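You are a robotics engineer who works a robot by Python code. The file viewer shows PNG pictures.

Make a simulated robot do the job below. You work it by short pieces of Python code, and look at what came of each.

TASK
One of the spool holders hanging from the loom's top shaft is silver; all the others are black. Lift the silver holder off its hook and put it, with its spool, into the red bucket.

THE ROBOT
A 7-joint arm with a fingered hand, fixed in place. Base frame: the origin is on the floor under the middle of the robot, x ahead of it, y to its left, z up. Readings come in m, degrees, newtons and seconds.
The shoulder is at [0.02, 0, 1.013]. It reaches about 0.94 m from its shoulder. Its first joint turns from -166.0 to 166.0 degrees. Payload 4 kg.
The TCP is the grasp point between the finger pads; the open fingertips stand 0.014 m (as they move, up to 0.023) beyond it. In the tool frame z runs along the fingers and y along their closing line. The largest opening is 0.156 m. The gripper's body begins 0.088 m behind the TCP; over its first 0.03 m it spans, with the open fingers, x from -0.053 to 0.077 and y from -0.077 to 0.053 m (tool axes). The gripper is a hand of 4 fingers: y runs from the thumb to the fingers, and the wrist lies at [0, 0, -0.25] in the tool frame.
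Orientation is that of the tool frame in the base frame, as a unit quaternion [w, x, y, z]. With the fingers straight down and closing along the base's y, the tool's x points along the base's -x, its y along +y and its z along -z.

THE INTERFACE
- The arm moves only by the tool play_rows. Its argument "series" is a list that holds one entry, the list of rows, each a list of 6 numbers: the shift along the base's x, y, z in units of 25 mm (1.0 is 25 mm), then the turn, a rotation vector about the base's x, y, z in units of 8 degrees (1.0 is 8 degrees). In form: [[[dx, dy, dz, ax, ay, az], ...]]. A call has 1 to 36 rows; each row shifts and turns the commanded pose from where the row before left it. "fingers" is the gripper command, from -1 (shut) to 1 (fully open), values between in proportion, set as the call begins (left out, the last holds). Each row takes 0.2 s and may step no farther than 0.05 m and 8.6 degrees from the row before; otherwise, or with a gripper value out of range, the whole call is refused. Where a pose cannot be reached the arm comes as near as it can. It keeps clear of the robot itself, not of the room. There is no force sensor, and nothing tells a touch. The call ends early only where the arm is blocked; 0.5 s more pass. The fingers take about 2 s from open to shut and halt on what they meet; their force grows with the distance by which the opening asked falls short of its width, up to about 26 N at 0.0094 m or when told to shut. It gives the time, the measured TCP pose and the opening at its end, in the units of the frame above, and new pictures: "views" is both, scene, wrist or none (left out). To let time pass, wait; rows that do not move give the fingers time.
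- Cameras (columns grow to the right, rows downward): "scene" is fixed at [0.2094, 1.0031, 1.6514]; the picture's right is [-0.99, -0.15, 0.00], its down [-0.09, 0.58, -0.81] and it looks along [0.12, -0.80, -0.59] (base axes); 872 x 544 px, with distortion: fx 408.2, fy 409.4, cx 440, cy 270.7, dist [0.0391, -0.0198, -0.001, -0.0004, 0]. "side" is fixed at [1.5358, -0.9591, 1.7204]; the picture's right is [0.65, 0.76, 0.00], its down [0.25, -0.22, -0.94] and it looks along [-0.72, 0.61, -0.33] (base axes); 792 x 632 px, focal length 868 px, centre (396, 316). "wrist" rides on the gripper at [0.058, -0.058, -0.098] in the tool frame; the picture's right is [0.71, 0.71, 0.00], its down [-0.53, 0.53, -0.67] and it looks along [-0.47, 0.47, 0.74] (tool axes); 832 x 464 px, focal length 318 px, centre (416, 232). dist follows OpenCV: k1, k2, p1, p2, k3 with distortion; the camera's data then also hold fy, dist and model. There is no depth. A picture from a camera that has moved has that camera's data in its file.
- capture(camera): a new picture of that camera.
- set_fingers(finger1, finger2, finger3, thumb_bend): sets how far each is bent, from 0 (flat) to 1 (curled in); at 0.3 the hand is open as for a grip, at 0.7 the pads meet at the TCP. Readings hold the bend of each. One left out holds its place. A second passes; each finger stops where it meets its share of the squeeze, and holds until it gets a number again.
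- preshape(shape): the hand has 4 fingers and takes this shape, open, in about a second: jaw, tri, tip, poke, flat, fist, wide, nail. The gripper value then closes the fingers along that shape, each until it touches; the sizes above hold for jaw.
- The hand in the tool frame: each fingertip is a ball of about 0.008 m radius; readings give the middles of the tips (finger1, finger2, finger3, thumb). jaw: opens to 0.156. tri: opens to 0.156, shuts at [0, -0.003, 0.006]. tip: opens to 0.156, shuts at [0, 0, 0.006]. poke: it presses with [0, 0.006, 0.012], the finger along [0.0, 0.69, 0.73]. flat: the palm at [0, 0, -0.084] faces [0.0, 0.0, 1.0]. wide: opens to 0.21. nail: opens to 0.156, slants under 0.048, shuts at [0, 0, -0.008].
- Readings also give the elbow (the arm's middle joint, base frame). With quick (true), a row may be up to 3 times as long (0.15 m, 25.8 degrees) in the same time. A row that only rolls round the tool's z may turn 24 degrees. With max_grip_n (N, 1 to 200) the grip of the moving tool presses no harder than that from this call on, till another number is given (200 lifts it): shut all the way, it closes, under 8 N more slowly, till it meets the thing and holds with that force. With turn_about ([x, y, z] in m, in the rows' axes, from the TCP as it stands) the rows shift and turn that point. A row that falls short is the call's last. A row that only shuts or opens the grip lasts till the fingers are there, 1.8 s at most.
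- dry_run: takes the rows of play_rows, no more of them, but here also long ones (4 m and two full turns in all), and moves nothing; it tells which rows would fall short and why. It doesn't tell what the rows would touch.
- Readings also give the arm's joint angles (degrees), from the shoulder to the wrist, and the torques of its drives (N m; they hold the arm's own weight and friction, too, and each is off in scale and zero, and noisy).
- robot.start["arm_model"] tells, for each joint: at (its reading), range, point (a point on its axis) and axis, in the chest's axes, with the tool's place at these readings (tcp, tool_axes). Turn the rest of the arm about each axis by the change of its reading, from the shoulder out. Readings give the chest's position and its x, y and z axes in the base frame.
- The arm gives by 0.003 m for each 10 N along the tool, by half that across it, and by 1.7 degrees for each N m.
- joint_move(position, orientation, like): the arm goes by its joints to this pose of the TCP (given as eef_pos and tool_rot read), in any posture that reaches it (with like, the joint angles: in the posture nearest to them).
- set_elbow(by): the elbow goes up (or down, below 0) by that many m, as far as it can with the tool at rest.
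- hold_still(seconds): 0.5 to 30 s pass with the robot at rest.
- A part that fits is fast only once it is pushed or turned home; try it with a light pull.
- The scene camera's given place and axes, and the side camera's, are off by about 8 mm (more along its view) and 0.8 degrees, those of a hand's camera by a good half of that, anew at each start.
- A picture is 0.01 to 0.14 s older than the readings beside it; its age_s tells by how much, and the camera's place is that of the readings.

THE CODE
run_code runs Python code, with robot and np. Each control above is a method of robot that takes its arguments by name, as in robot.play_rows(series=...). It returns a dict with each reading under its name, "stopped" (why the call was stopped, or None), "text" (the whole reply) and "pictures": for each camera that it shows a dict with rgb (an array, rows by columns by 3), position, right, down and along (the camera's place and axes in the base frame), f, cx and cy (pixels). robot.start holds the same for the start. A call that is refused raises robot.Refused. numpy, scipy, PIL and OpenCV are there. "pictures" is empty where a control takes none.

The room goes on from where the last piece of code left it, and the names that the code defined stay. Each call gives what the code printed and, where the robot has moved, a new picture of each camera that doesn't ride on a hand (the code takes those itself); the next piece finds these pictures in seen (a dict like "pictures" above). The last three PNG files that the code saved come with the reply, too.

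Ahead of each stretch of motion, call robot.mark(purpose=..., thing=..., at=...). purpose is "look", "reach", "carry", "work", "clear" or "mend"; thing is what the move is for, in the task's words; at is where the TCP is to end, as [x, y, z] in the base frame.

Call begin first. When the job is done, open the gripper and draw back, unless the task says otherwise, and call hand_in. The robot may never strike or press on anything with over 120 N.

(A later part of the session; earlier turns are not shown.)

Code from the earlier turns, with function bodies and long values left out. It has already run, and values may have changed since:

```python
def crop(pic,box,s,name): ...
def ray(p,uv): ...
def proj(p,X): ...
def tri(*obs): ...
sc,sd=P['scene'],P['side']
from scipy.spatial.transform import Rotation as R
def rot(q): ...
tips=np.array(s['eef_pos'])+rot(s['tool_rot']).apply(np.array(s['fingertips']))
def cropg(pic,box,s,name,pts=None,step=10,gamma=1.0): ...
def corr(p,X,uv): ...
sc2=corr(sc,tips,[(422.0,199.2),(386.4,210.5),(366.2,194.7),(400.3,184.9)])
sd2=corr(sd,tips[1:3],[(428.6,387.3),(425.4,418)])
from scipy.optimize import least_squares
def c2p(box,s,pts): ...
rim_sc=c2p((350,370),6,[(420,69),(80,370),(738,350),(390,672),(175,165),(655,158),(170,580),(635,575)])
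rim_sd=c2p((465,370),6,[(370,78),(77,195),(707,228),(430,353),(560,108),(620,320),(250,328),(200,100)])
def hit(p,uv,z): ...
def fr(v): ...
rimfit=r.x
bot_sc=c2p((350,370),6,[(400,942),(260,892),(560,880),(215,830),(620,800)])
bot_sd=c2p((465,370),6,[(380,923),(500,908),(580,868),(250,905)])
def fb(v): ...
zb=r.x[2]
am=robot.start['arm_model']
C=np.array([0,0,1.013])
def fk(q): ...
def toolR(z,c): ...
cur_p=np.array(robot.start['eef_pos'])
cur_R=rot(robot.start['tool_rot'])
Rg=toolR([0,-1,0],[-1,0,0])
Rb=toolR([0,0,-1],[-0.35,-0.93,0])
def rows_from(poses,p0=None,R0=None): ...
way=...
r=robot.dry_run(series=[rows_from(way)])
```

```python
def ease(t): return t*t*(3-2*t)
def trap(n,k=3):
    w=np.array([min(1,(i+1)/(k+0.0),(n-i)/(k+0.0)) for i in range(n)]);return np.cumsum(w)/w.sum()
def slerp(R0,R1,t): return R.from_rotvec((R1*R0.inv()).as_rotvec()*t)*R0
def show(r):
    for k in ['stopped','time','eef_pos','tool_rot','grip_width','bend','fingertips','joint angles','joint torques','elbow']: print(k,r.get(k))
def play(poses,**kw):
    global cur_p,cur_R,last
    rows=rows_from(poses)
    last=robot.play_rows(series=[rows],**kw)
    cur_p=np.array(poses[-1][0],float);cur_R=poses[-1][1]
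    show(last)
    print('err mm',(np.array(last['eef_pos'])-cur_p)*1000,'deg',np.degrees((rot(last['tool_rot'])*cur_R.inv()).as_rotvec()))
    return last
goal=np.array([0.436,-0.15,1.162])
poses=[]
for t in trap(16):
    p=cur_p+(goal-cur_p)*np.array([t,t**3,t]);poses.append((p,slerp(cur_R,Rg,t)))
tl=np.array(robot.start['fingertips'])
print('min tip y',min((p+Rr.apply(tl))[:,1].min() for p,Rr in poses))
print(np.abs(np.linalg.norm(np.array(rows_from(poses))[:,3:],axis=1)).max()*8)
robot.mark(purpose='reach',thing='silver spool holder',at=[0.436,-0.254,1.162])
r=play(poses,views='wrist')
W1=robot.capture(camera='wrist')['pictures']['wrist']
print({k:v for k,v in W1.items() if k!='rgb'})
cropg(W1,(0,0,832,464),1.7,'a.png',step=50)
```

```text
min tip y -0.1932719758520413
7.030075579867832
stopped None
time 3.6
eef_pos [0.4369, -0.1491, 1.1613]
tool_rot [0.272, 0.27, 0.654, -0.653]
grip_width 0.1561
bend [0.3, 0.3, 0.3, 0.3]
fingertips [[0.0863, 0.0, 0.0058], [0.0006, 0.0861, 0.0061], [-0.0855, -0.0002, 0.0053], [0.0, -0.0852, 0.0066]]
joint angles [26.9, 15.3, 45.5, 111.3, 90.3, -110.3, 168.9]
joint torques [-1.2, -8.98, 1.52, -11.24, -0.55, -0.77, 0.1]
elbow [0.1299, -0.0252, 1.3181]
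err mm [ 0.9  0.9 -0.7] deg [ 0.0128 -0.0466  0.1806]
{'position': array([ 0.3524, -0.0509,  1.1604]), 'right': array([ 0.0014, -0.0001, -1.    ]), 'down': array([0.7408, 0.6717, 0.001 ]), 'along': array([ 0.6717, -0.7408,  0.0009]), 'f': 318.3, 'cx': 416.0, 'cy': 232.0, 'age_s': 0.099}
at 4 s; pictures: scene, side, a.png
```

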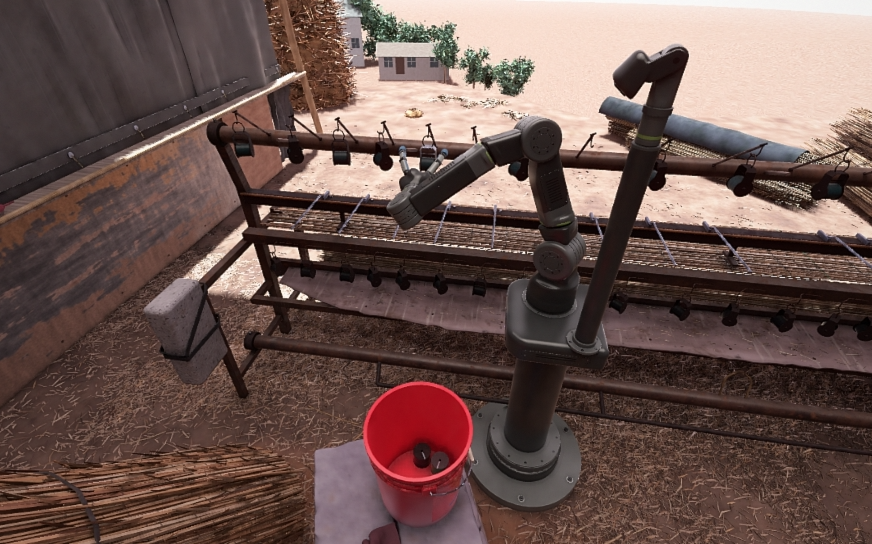

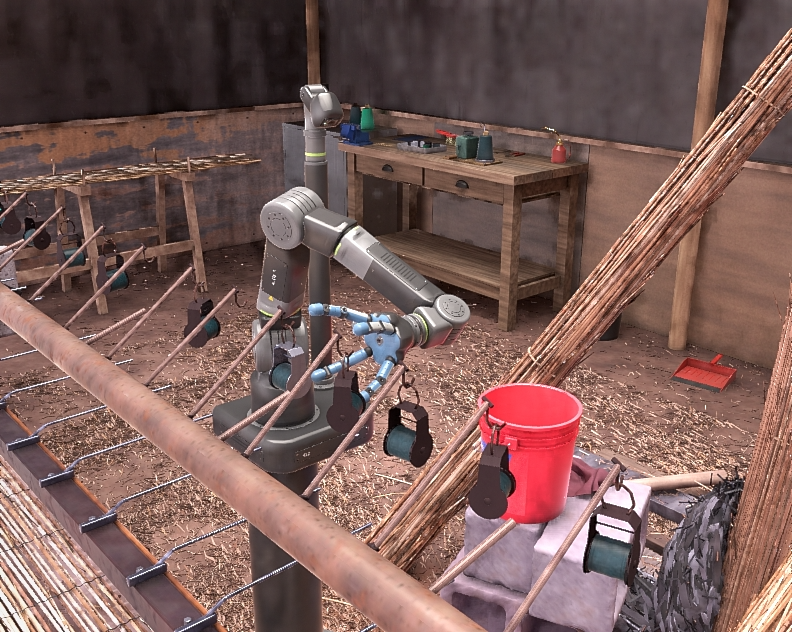

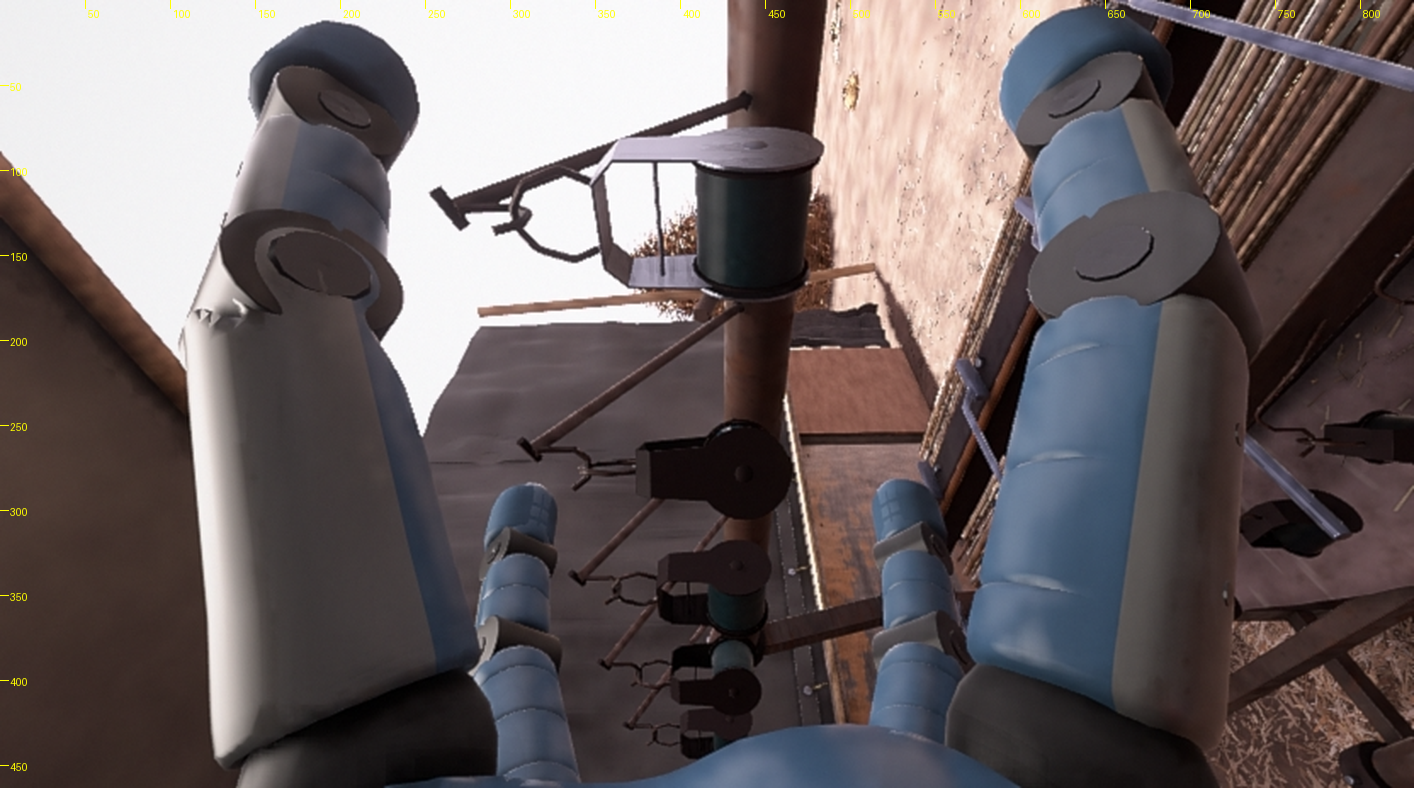

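```python
def tipsw(r): return np.array(r['eef_pos'])+rot(r['tool_rot']).apply(np.array(r['fingertips']))
T1=tipsw(r);r1=r
S1=dict(seen)
def withrgb(p,q): d=dict(p);d['rgb']=q['rgb'];return d
print(proj(W1,T1))
cropg(W1,(240,50,500,200),6,'a.png',gamma=0.7)
cropg(W1,(130,0,700,340),2.6,'b.png',proj(W1,T1),step=20,gamma=0.7)
cropg(seen['side'],(260,295,400,420),9,'c.png',proj(sd2,T1),gamma=0.8)
print(proj(sd2,T1),proj(sc2,T1))
```

```text
[[622.2406  51.8668]
 [526.5036 300.3293]
 [303.7034 301.4182]
 [209.5241  54.366 ]]
[[318.4616 376.4404]
 [361.0534 399.0474]
 [360.264  330.4065]
 [316.1181 311.8773]] [[442.1933 190.3637]
 [403.8776 187.7936]
 [401.7589 149.4315]
 [442.2231 151.7228]]
at 4 s; pictures: a.png, b.png, c.png
```

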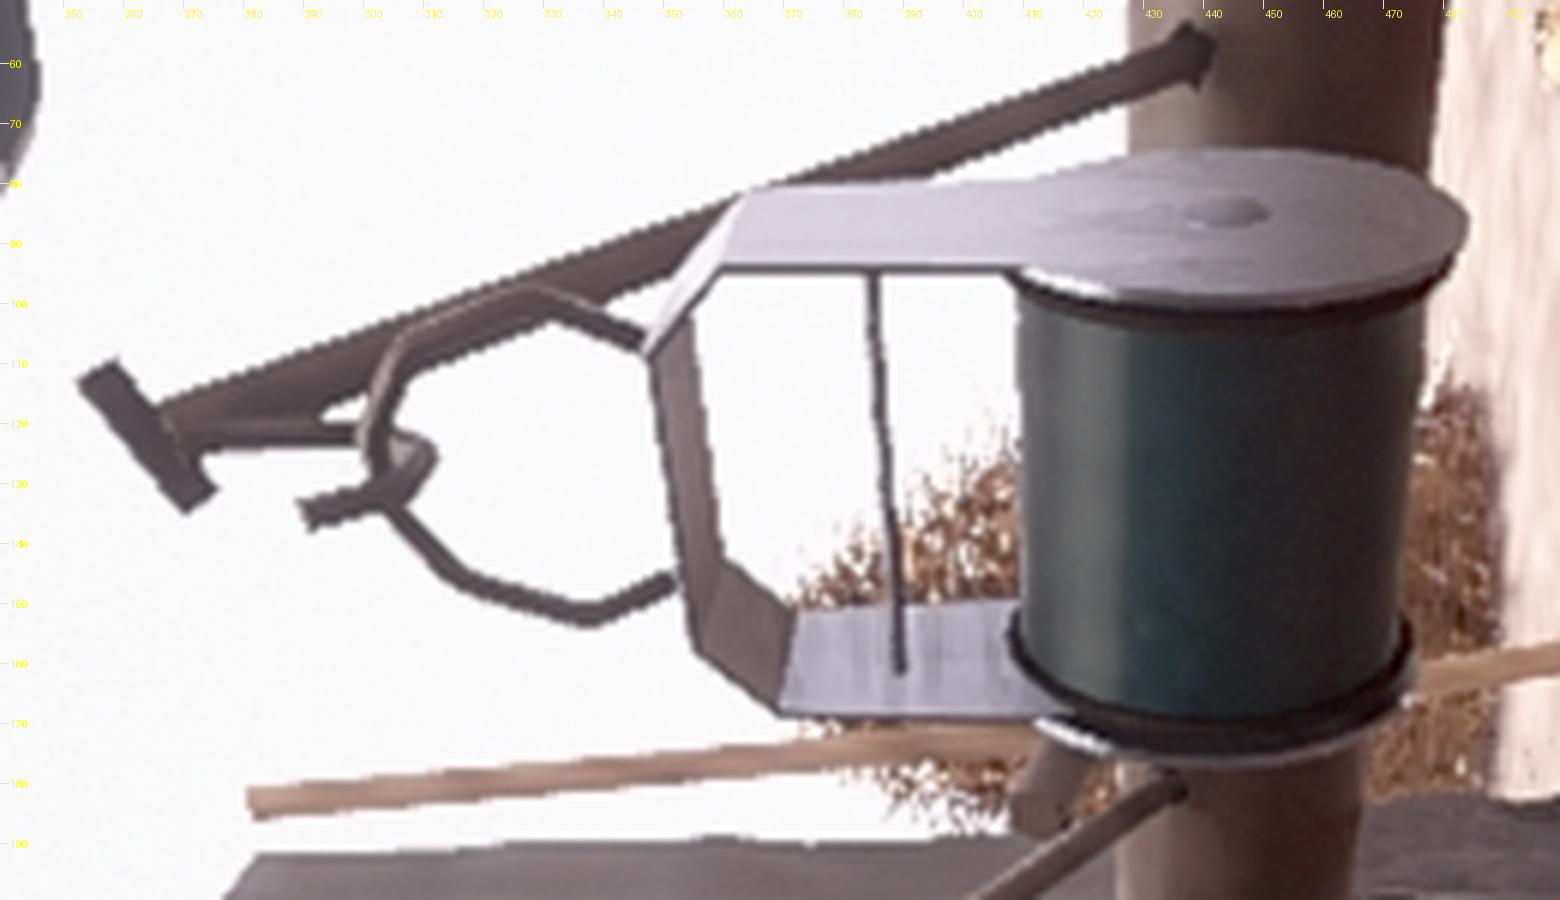

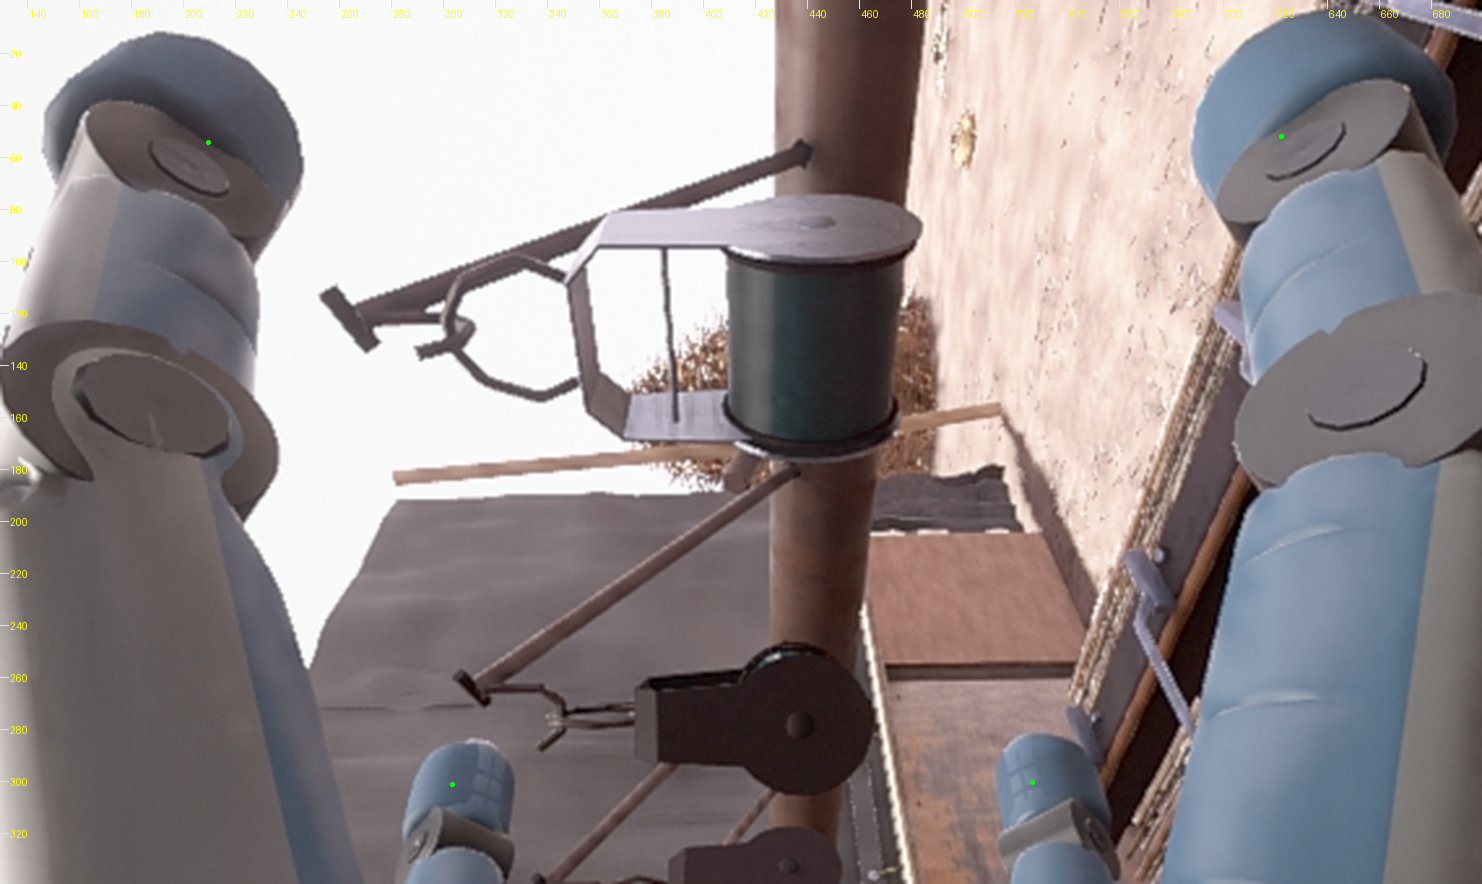

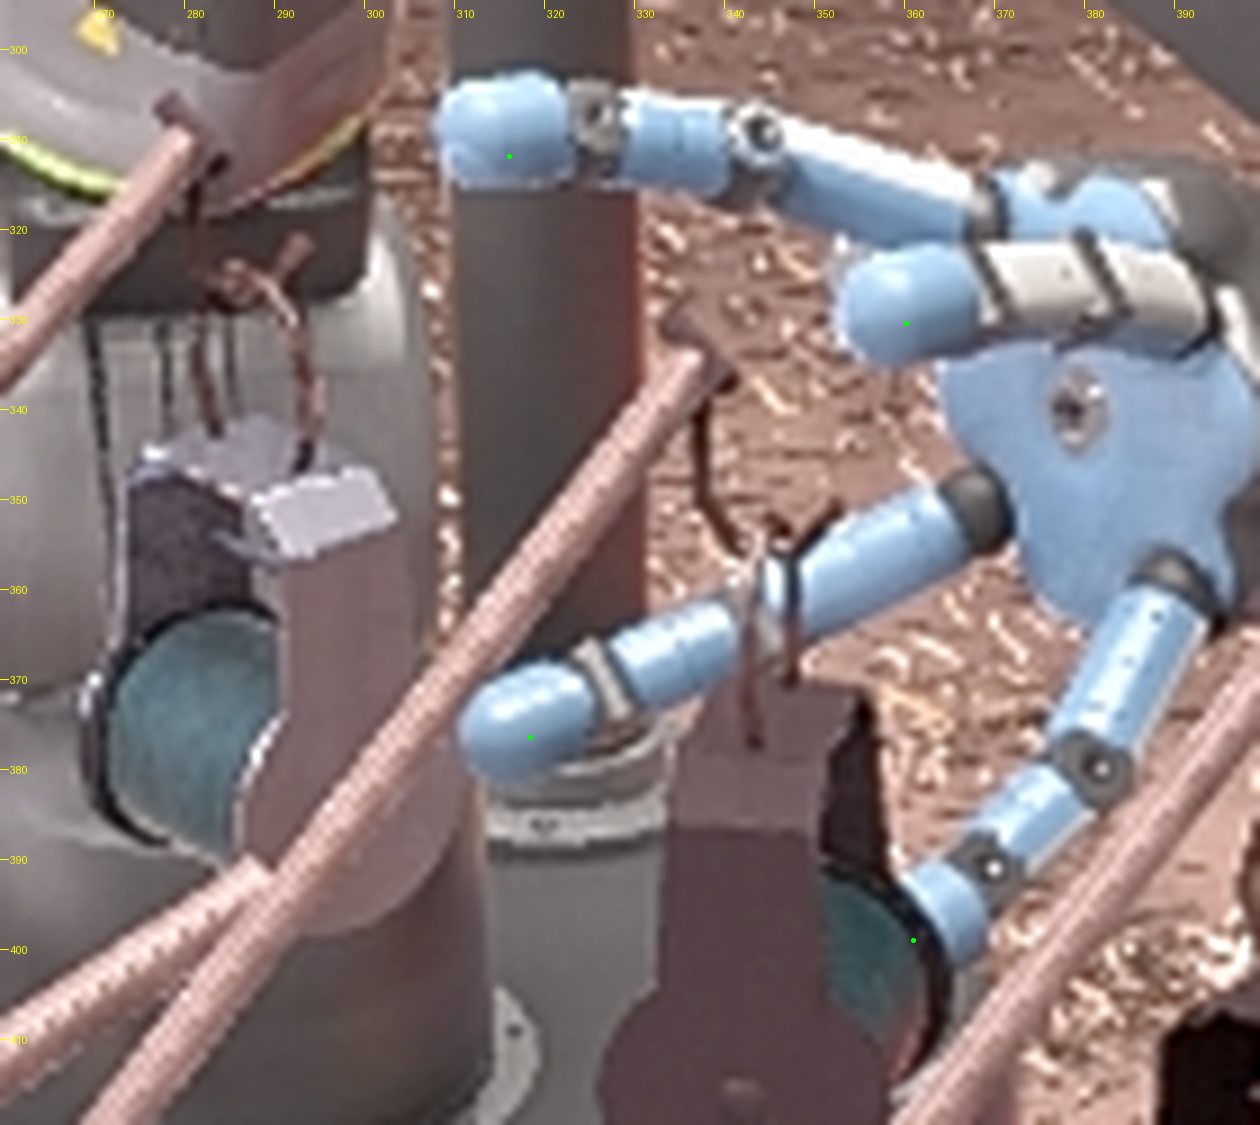

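```python
def adj(p,w):
    q=dict(p);B=np.stack([p['right'],p['down'],p['along']],1)
    r_=R.from_rotvec(B@w[:3])
    for k in ['right','down','along']: q[k]=r_.apply(p[k])
    q['position']=p['position']+B@w[3:6]
    return q
def holder(v):
    x,y,z,yaw,hw,hd,zs,zt,tw,rr,rf=v   # spool centre, yaw, half width, strap half depth, shoulder, top, top half width, disc radius, ring foot
    L={'fsm':(-hw,hd,zs),'bsm':(-hw,-hd,zs),'fsp':(hw,hd,zs),'bsp':(hw,-hd,zs),'ftm':(-tw,hd,zt),'ftp':(tw,hd,zt),'btm':(-tw,-hd,zt),'btp':(tw,-hd,zt),
       'cm':(-hw,0,0),'botm':(-hw,0,-rr),'botp':(hw,0,-rr),'rfm':(-rf,0,zt),'rfp':(rf,0,zt)}
    Rz=R.from_euler('z',yaw)
    return {k:np.array([x,y,z])+Rz.apply(a) for k,a in L.items()}
obsW={'fsm':(359.8,93.8),'bsm':(364.2,81.7),'fsp':(369.8,168.5),'bsp':(372,153),'ftm':(347,108.3),'ftp':(355.3,158.2),'cm':(444.2,86),'botm':(484.2,86.2),'rfm':(349,107),'rfp':(354,145),
      'htip':(290,135.3),'hbot':(310.3,125.8),'tm':(255.7,111.2),'tp':(273.2,133.2),'rtop':(301.5,125)}
obsD={'fsp':(303.7,352),'bsp':(292,356.5),'ftp':(300.5,346.5),'btp':(287.8,349.7),'bsm':(273.5,348.5),'btm':(276,345),'rfm':(283.5,342.7),'rfp':(293,346.5),'botp':(297.5,397.8),
      'htip':(293.3,321.3),'hbot':(286.5,328.7),'tm':(277.8,305.5),'tp':(284,312.3),'rtop':(286.3,325)}
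obsC={'rfm':(432.1,145.8),'rfp':(423.8,145.2),'rtop':(427.5,135.3)}
free=['htip','hbot','tm','tp','rtop']
def res(v,full=False):
    cw,cd,cc=adj(W1,v[0:6]),adj(sd,v[6:12]),adj(sc,v[12:18])
    H=holder(v[18:29])
    for i,k in enumerate(free): H[k]=v[29+3*i:32+3*i]
    out=[v[0:3]/np.radians(0.5),v[3:6]/0.003,v[6:9]/np.radians(0.6),v[9:12]/0.008,v[12:15]/np.radians(0.6),v[15:18]/0.008]
    for c,O,s_ in ((cw,obsW,0.8),(cd,obsD,0.6),(cc,obsC,0.5)):
        for k,uv in O.items(): out.append((proj(c,H[k])[0]-uv)/s_)
    e=v[44] # visual tip ball offset along tool z
    t0=tips+np.array([0,0,-1])*e; t1=T1+np.array([0,-1,0])*e
    out.append((proj(cd,t1[[0,2,3]])-np.array([(316.8,375.2),(358.8,328.6),(314.6,309.3)])).ravel()/0.8)
    out.append((proj(cd,t0[1:3])-np.array([(428.3,386.3),(425.0,417)])).ravel()/1.2)
    out.append((proj(cc,t0)-np.array([(422.0,199.2),(386.4,210.5),(366.2,194.7),(400.3,184.9)])).ravel()/0.6)
    out.append((proj(cw,t1[1:3])-np.array([(531.5,300),(308,302)])).ravel()/2.5)
    m=proj(cw,t1[[0,3]]).mean(0); out.append((m-np.array([(638.5+196)/2,55]))/np.array([3,8]))
    out.append([e/0.003])
    if full: return cw,cd,cc,H
    return np.concatenate([np.ravel(o) for o in out])
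v0=np.r_[np.zeros(18),0.436,-0.254,1.145,0,0.026,0.014,0.05,0.06,0.016,0.026,0.013,np.tile([0.436,-0.254,1.24],5),0]
f=least_squares(res,v0,x_scale=0.01);v=f.x
sig=np.sqrt(np.diag(np.linalg.inv(f.jac.T@f.jac)))
print('rms',np.sqrt((f.fun**2).mean()));print('cams',v[:18].reshape(3,6));print('holder',v[18:29],'\n',sig[18:29],v[44])
cw,cd,cc,H=res(v,True)
for k in H: print(k,H[k])
wcal=v[:6].copy();hv=v[18:29].copy()
```

```text
rms 0.6730891219794334
cams [[ 0.0015 -0.0004  0.0126 -0.0009 -0.0005 -0.0002]
 [-0.005   0.0011 -0.0023 -0.0025  0.004   0.007 ]
 [-0.0036  0.0029 -0.011   0.0023 -0.0009  0.0056]]
holder [ 0.441  -0.2542  1.1432  0.0255  0.0245  0.0118  0.05    0.0592  0.0164
  0.0245  0.0129] 
 [0.0012 0.0015 0.0009 0.0174 0.0003 0.0004 0.0007 0.0007 0.0004 0.0007
 0.0004] 0.0002214048343929751
fsm [ 0.4162 -0.2431  1.1932]
bsm [ 0.4168 -0.2666  1.1932]
fsp [ 0.4652 -0.2418  1.1932]
bsp [ 0.4658 -0.2654  1.1932]
ftm [ 0.4243 -0.2429  1.2024]
ftp [ 0.4571 -0.242   1.2024]
btm [ 0.4249 -0.2664  1.2024]
btp [ 0.4577 -0.2656  1.2024]
cm [ 0.4165 -0.2548  1.1432]
botm [ 0.4165 -0.2548  1.1187]
botp [ 0.4655 -0.2536  1.1187]
rfm [ 0.4281 -0.2546  1.2024]
rfp [ 0.4539 -0.2539  1.2024]
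htip [ 0.4407 -0.2423  1.2403]
hbot [ 0.4404 -0.2555  1.2306]
tm [ 0.4343 -0.266   1.2689]
tp [ 0.4495 -0.2648  1.2615]
rtop [ 0.4393 -0.2544  1.2359]
at 4 s; pictures: none, as the robot has not moved
```

```python
def line(goal,n,Rgoal=None,k=3):
    goal=np.array(goal,float);Rgoal=cur_R if Rgoal is None else Rgoal
    return [(cur_p+(goal-cur_p)*t,slerp(cur_R,Rgoal,t)) for t in trap(n,k)]
G=np.array([0.4405,-0.243,1.159])
poses=line(G,8)
print(robot.dry_run(series=[rows_from(poses)])['text'])
robot.mark(purpose='reach',thing='silver spool holder',at=G.tolist())
r=play(poses,fingers=0.45)
W2=robot.capture(camera='wrist')['pictures']['wrist']
print(tipsw(r))
c2=adj(W2,wcal)
cropg(W2,(0,0,832,464),1.8,'a.png',proj(c2,np.array(list(H.values()))),step=50,gamma=0.7)
D2=robot.capture(camera='side')['pictures']['side']
cropg(D2,(240,290,380,420),8,'b.png',gamma=0.8)
```

```text
every row is in reach
fingertips at the last pose, as now bent (base frame): [[0.38, -0.249, 1.097], [0.502, -0.249, 1.097], [0.502, -0.249, 1.218], [0.38, -0.249, 1.219]]
stopped None
time 5.7
eef_pos [0.4405, -0.2434, 1.1584]
tool_rot [0.272, 0.27, 0.653, -0.653]
grip_width 0.1103
bend [0.41, 0.41, 0.41, 0.42]
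fingertips [[0.0641, 0.0004, 0.0065], [-0.0004, 0.0632, 0.006], [-0.0644, 0.0002, 0.0061], [0.0005, -0.0642, 0.0056]]
joint angles [34.8, 12.8, 39.2, 113.1, 85.1, -97.2, 168.0]
joint torques [-0.66, -9.45, 0.58, -12.13, -0.56, -0.62, 0.01]
elbow [0.1175, -0.0382, 1.3241]
err mm [ 0.  -0.4 -0.6] deg [-0.062  -0.0776  0.1497]
[[ 0.3955 -0.2501  1.1127]
 [ 0.4855 -0.2493  1.1141]
 [ 0.4861 -0.2493  1.2039]
 [ 0.3947 -0.2491  1.2034]]
at 6 s; pictures: scene, side, a.png, b.png
```

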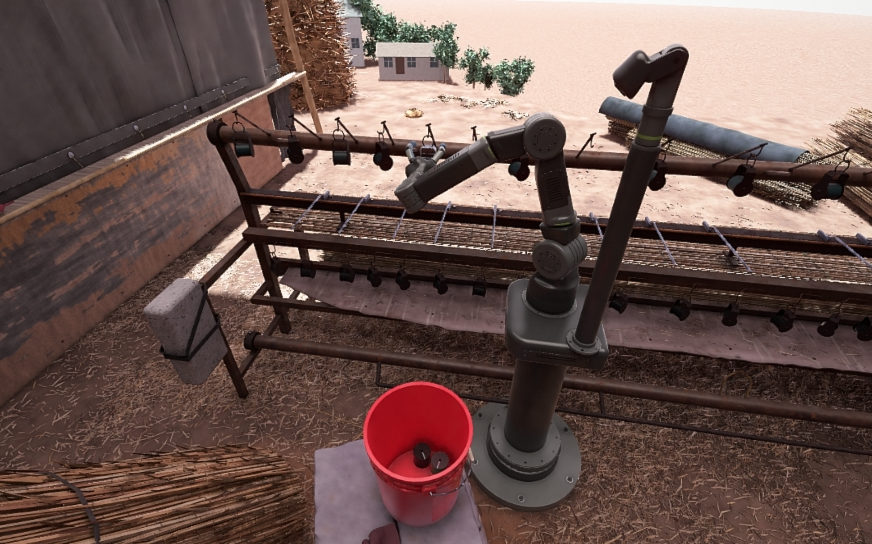

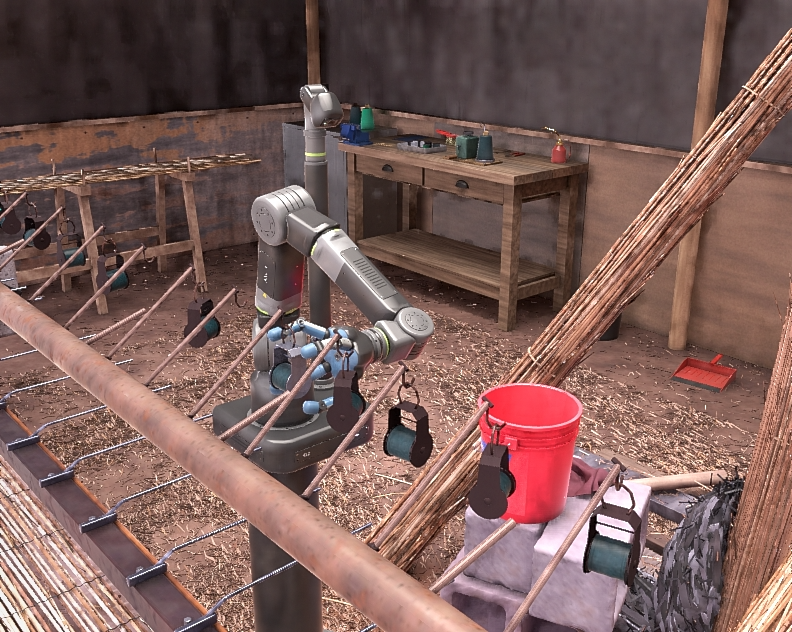

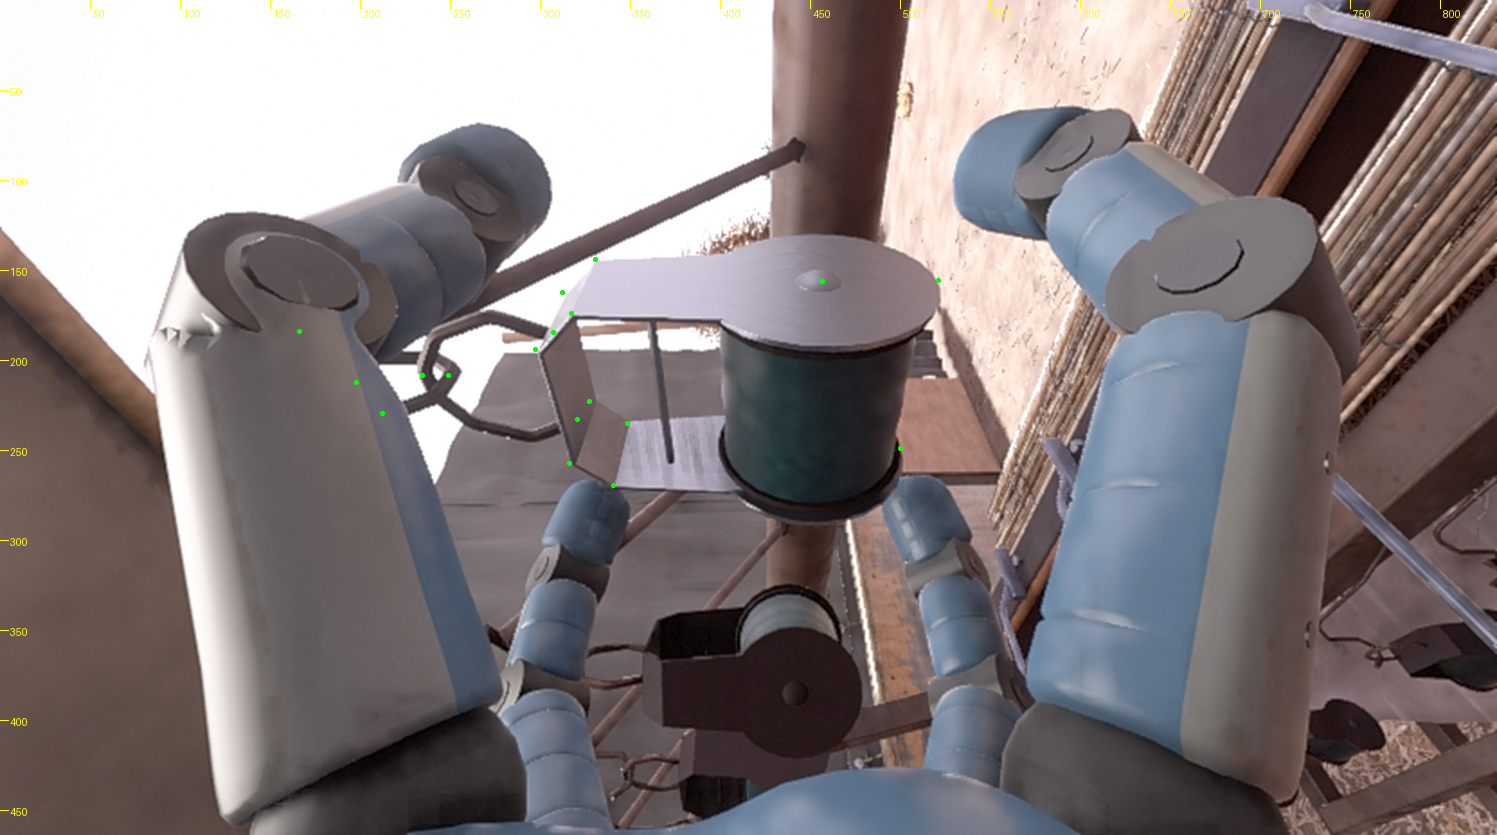

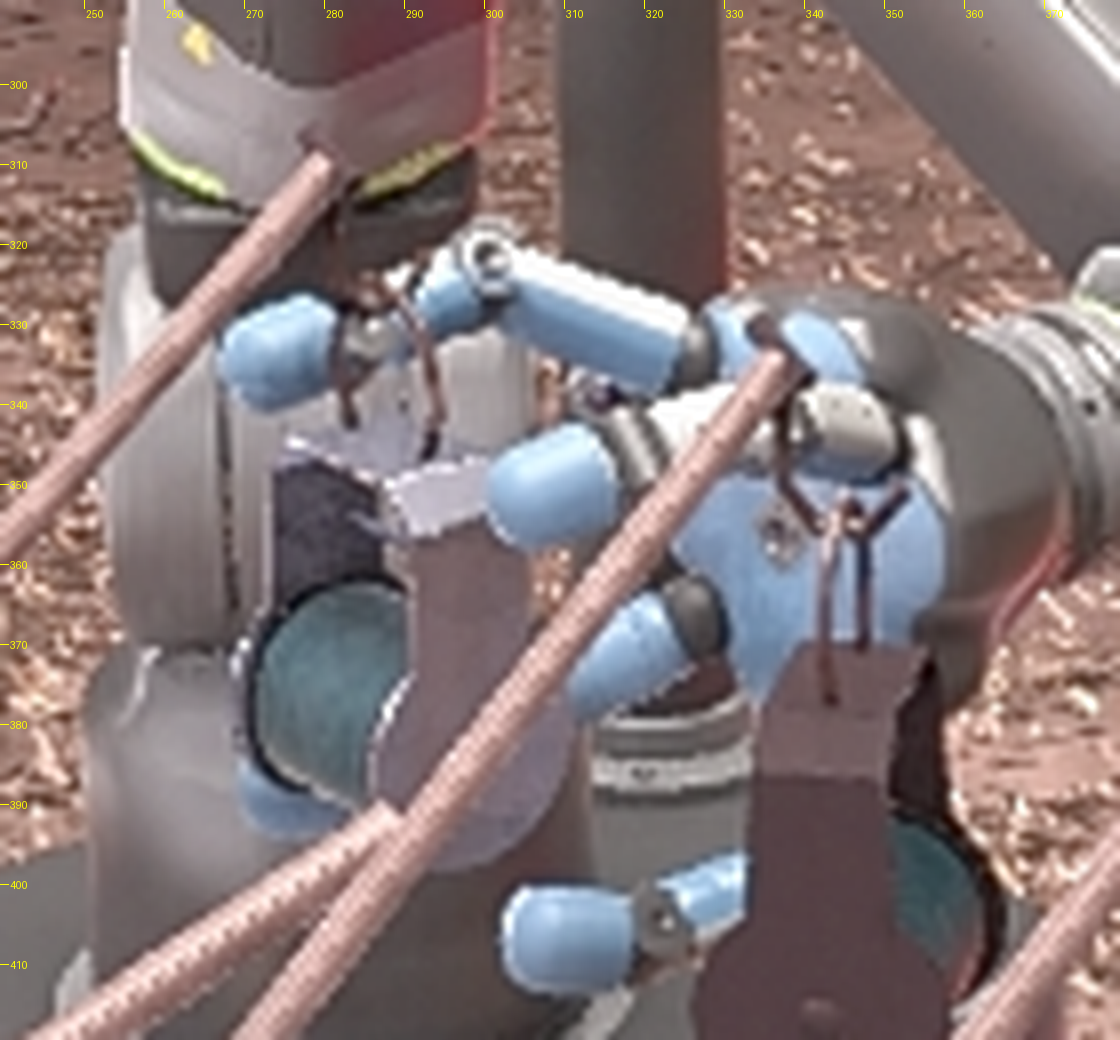

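```python
G=np.array([0.4408,-0.249,1.159])
robot.mark(purpose='reach',thing='silver spool holder',at=G.tolist())
r=play([(G,cur_R)])
r=play([(G,cur_R)],fingers=-1)
W3=robot.capture(camera='wrist')['pictures']['wrist']
print(tipsw(r))
c3=adj(W3,wcal)
cropg(W3,(100,40,700,400),2.5,'a.png',proj(c3,np.array(list(H.values()))),step=50,gamma=0.7)
D2=robot.capture(camera='side')['pictures']['side']
cropg(D2,(240,290,380,420),8,'b.png',gamma=0.8)
```

```text
stopped None
time 6.3
eef_pos [0.4407, -0.2494, 1.1578]
tool_rot [0.272, 0.27, 0.653, -0.653]
grip_width 0.1103
bend [0.41, 0.41, 0.41, 0.42]
fingertips [[0.0641, 0.0004, 0.0065], [-0.0004, 0.0632, 0.006], [-0.0644, 0.0002, 0.0061], [0.0005, -0.0642, 0.0056]]
joint angles [35.1, 12.9, 38.8, 112.9, 84.7, -96.6, 167.9]
joint torques [-0.15, -9.37, 1.69, -12.11, -0.56, -0.72, 0.07]
elbow [0.1165, -0.0385, 1.3253]
err mm [-0.1 -0.4 -1.2] deg [-0.062  -0.0776  0.1497]
stopped None
time 8.7
eef_pos [0.4409, -0.2485, 1.1597]
tool_rot [-0.272, -0.27, -0.653, 0.653]
grip_width 0.063
bend [0.58, 0.59, 0.59, 0.53]
fingertips [[0.0332, -0.0098, 0.0029], [-0.0087, 0.0307, 0.003], [-0.032, 0.0084, 0.0027], [-0.0003, -0.0388, 0.0039]]
joint angles [35.2, 12.8, 38.8, 112.9, 84.7, -96.6, 168.0]
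joint torques [-1.29, -8.05, 1.69, -10.63, -0.17, -0.13, 0.02]
elbow [0.1165, -0.0385, 1.3253]
err mm [0.1 0.5 0.7] deg [-0.062  -0.0776  0.1497]
[[ 0.4105 -0.2515  1.1431]
 [ 0.4688 -0.2514  1.1442]
 [ 0.4695 -0.2511  1.1764]
 [ 0.4136 -0.2524  1.1873]]
at 9 s; pictures: scene, side, a.png, b.png
```

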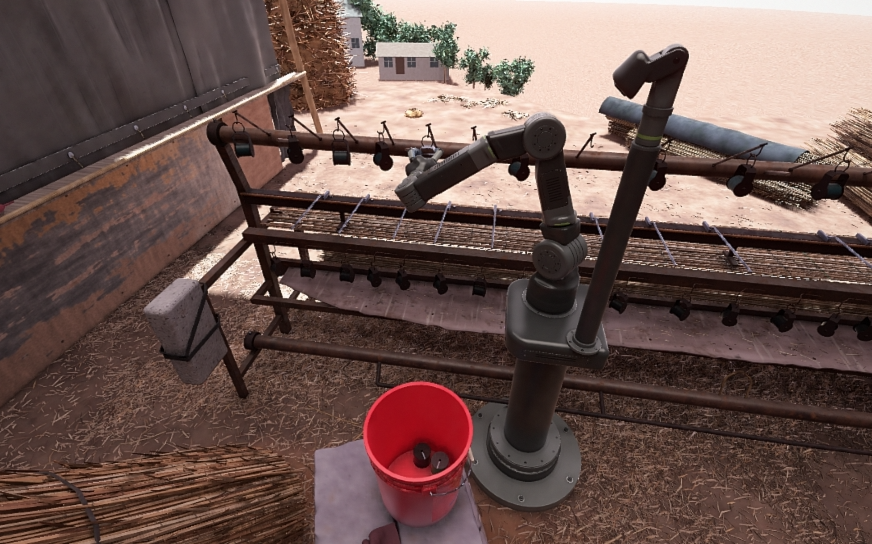

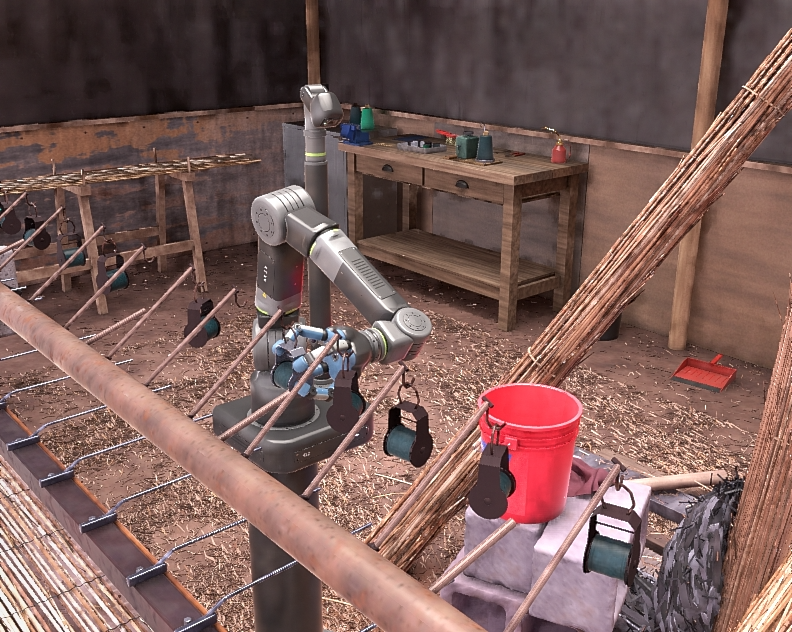

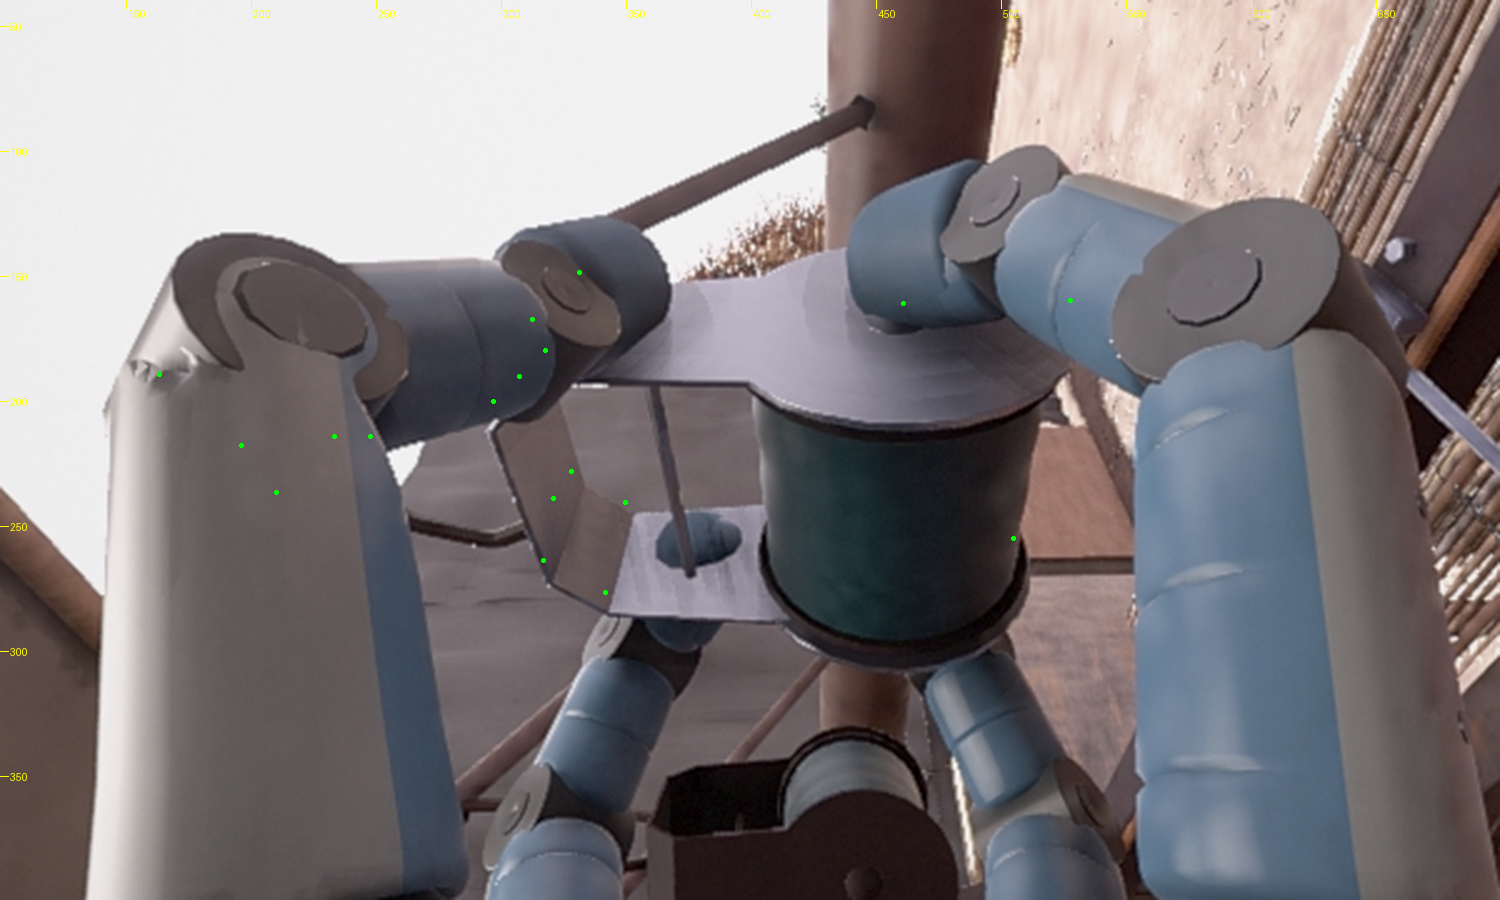

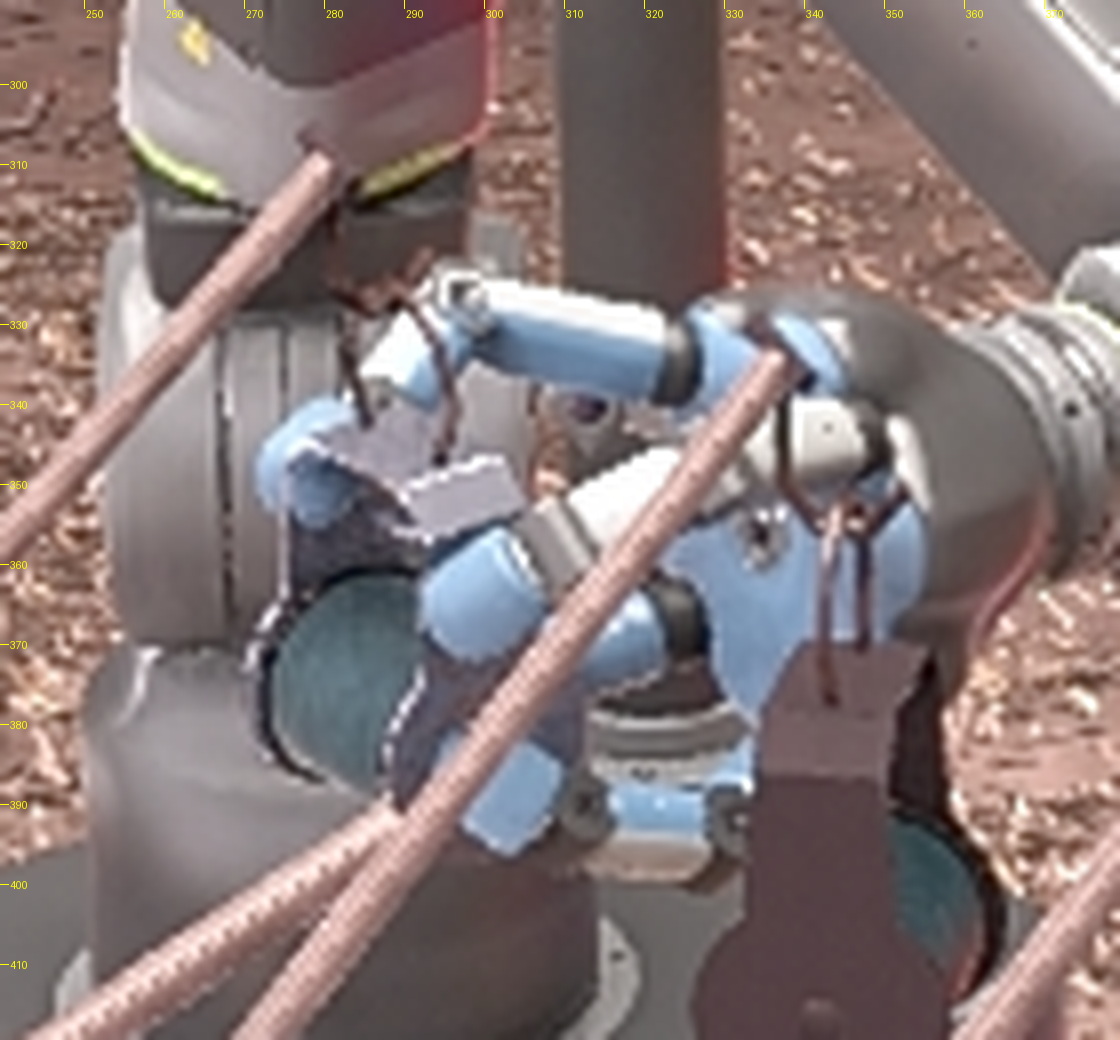

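```python
U=np.array([0.4408,-0.247,1.176])
robot.mark(purpose='carry',thing='silver spool holder',at=U.tolist())
r=play(line(U,4,k=2))
W4=robot.capture(camera='wrist')['pictures']['wrist']
c4=adj(W4,wcal)
cropg(W4,(100,40,700,400),2.5,'a.png',proj(c4,np.array([H[k] for k in free])),step=50,gamma=0.7)
D2=robot.capture(camera='side')['pictures']['side']
cropg(D2,(255,295,335,375),13,'b.png',gamma=0.8)
```

```text
stopped None
time 9.9
eef_pos [0.4412, -0.247, 1.1743]
tool_rot [0.272, 0.268, 0.655, -0.652]
grip_width 0.0626
bend [0.58, 0.59, 0.59, 0.53]
fingertips [[0.0332, -0.0098, 0.0029], [-0.0083, 0.0321, 0.0024], [-0.032, 0.0084, 0.0027], [-0.0006, -0.0373, 0.0044]]
joint angles [35.1, 11.2, 38.9, 111.8, 85.5, -96.0, 165.5]
joint torques [-0.36, -10.43, 1.14, -12.34, -0.74, -0.66, 0.03]
elbow [0.108, -0.0348, 1.3277]
err mm [ 0.4  0.  -1.7] deg [0.1006 0.1031 0.3925]
at 10 s; pictures: scene, side, a.png, b.png
```

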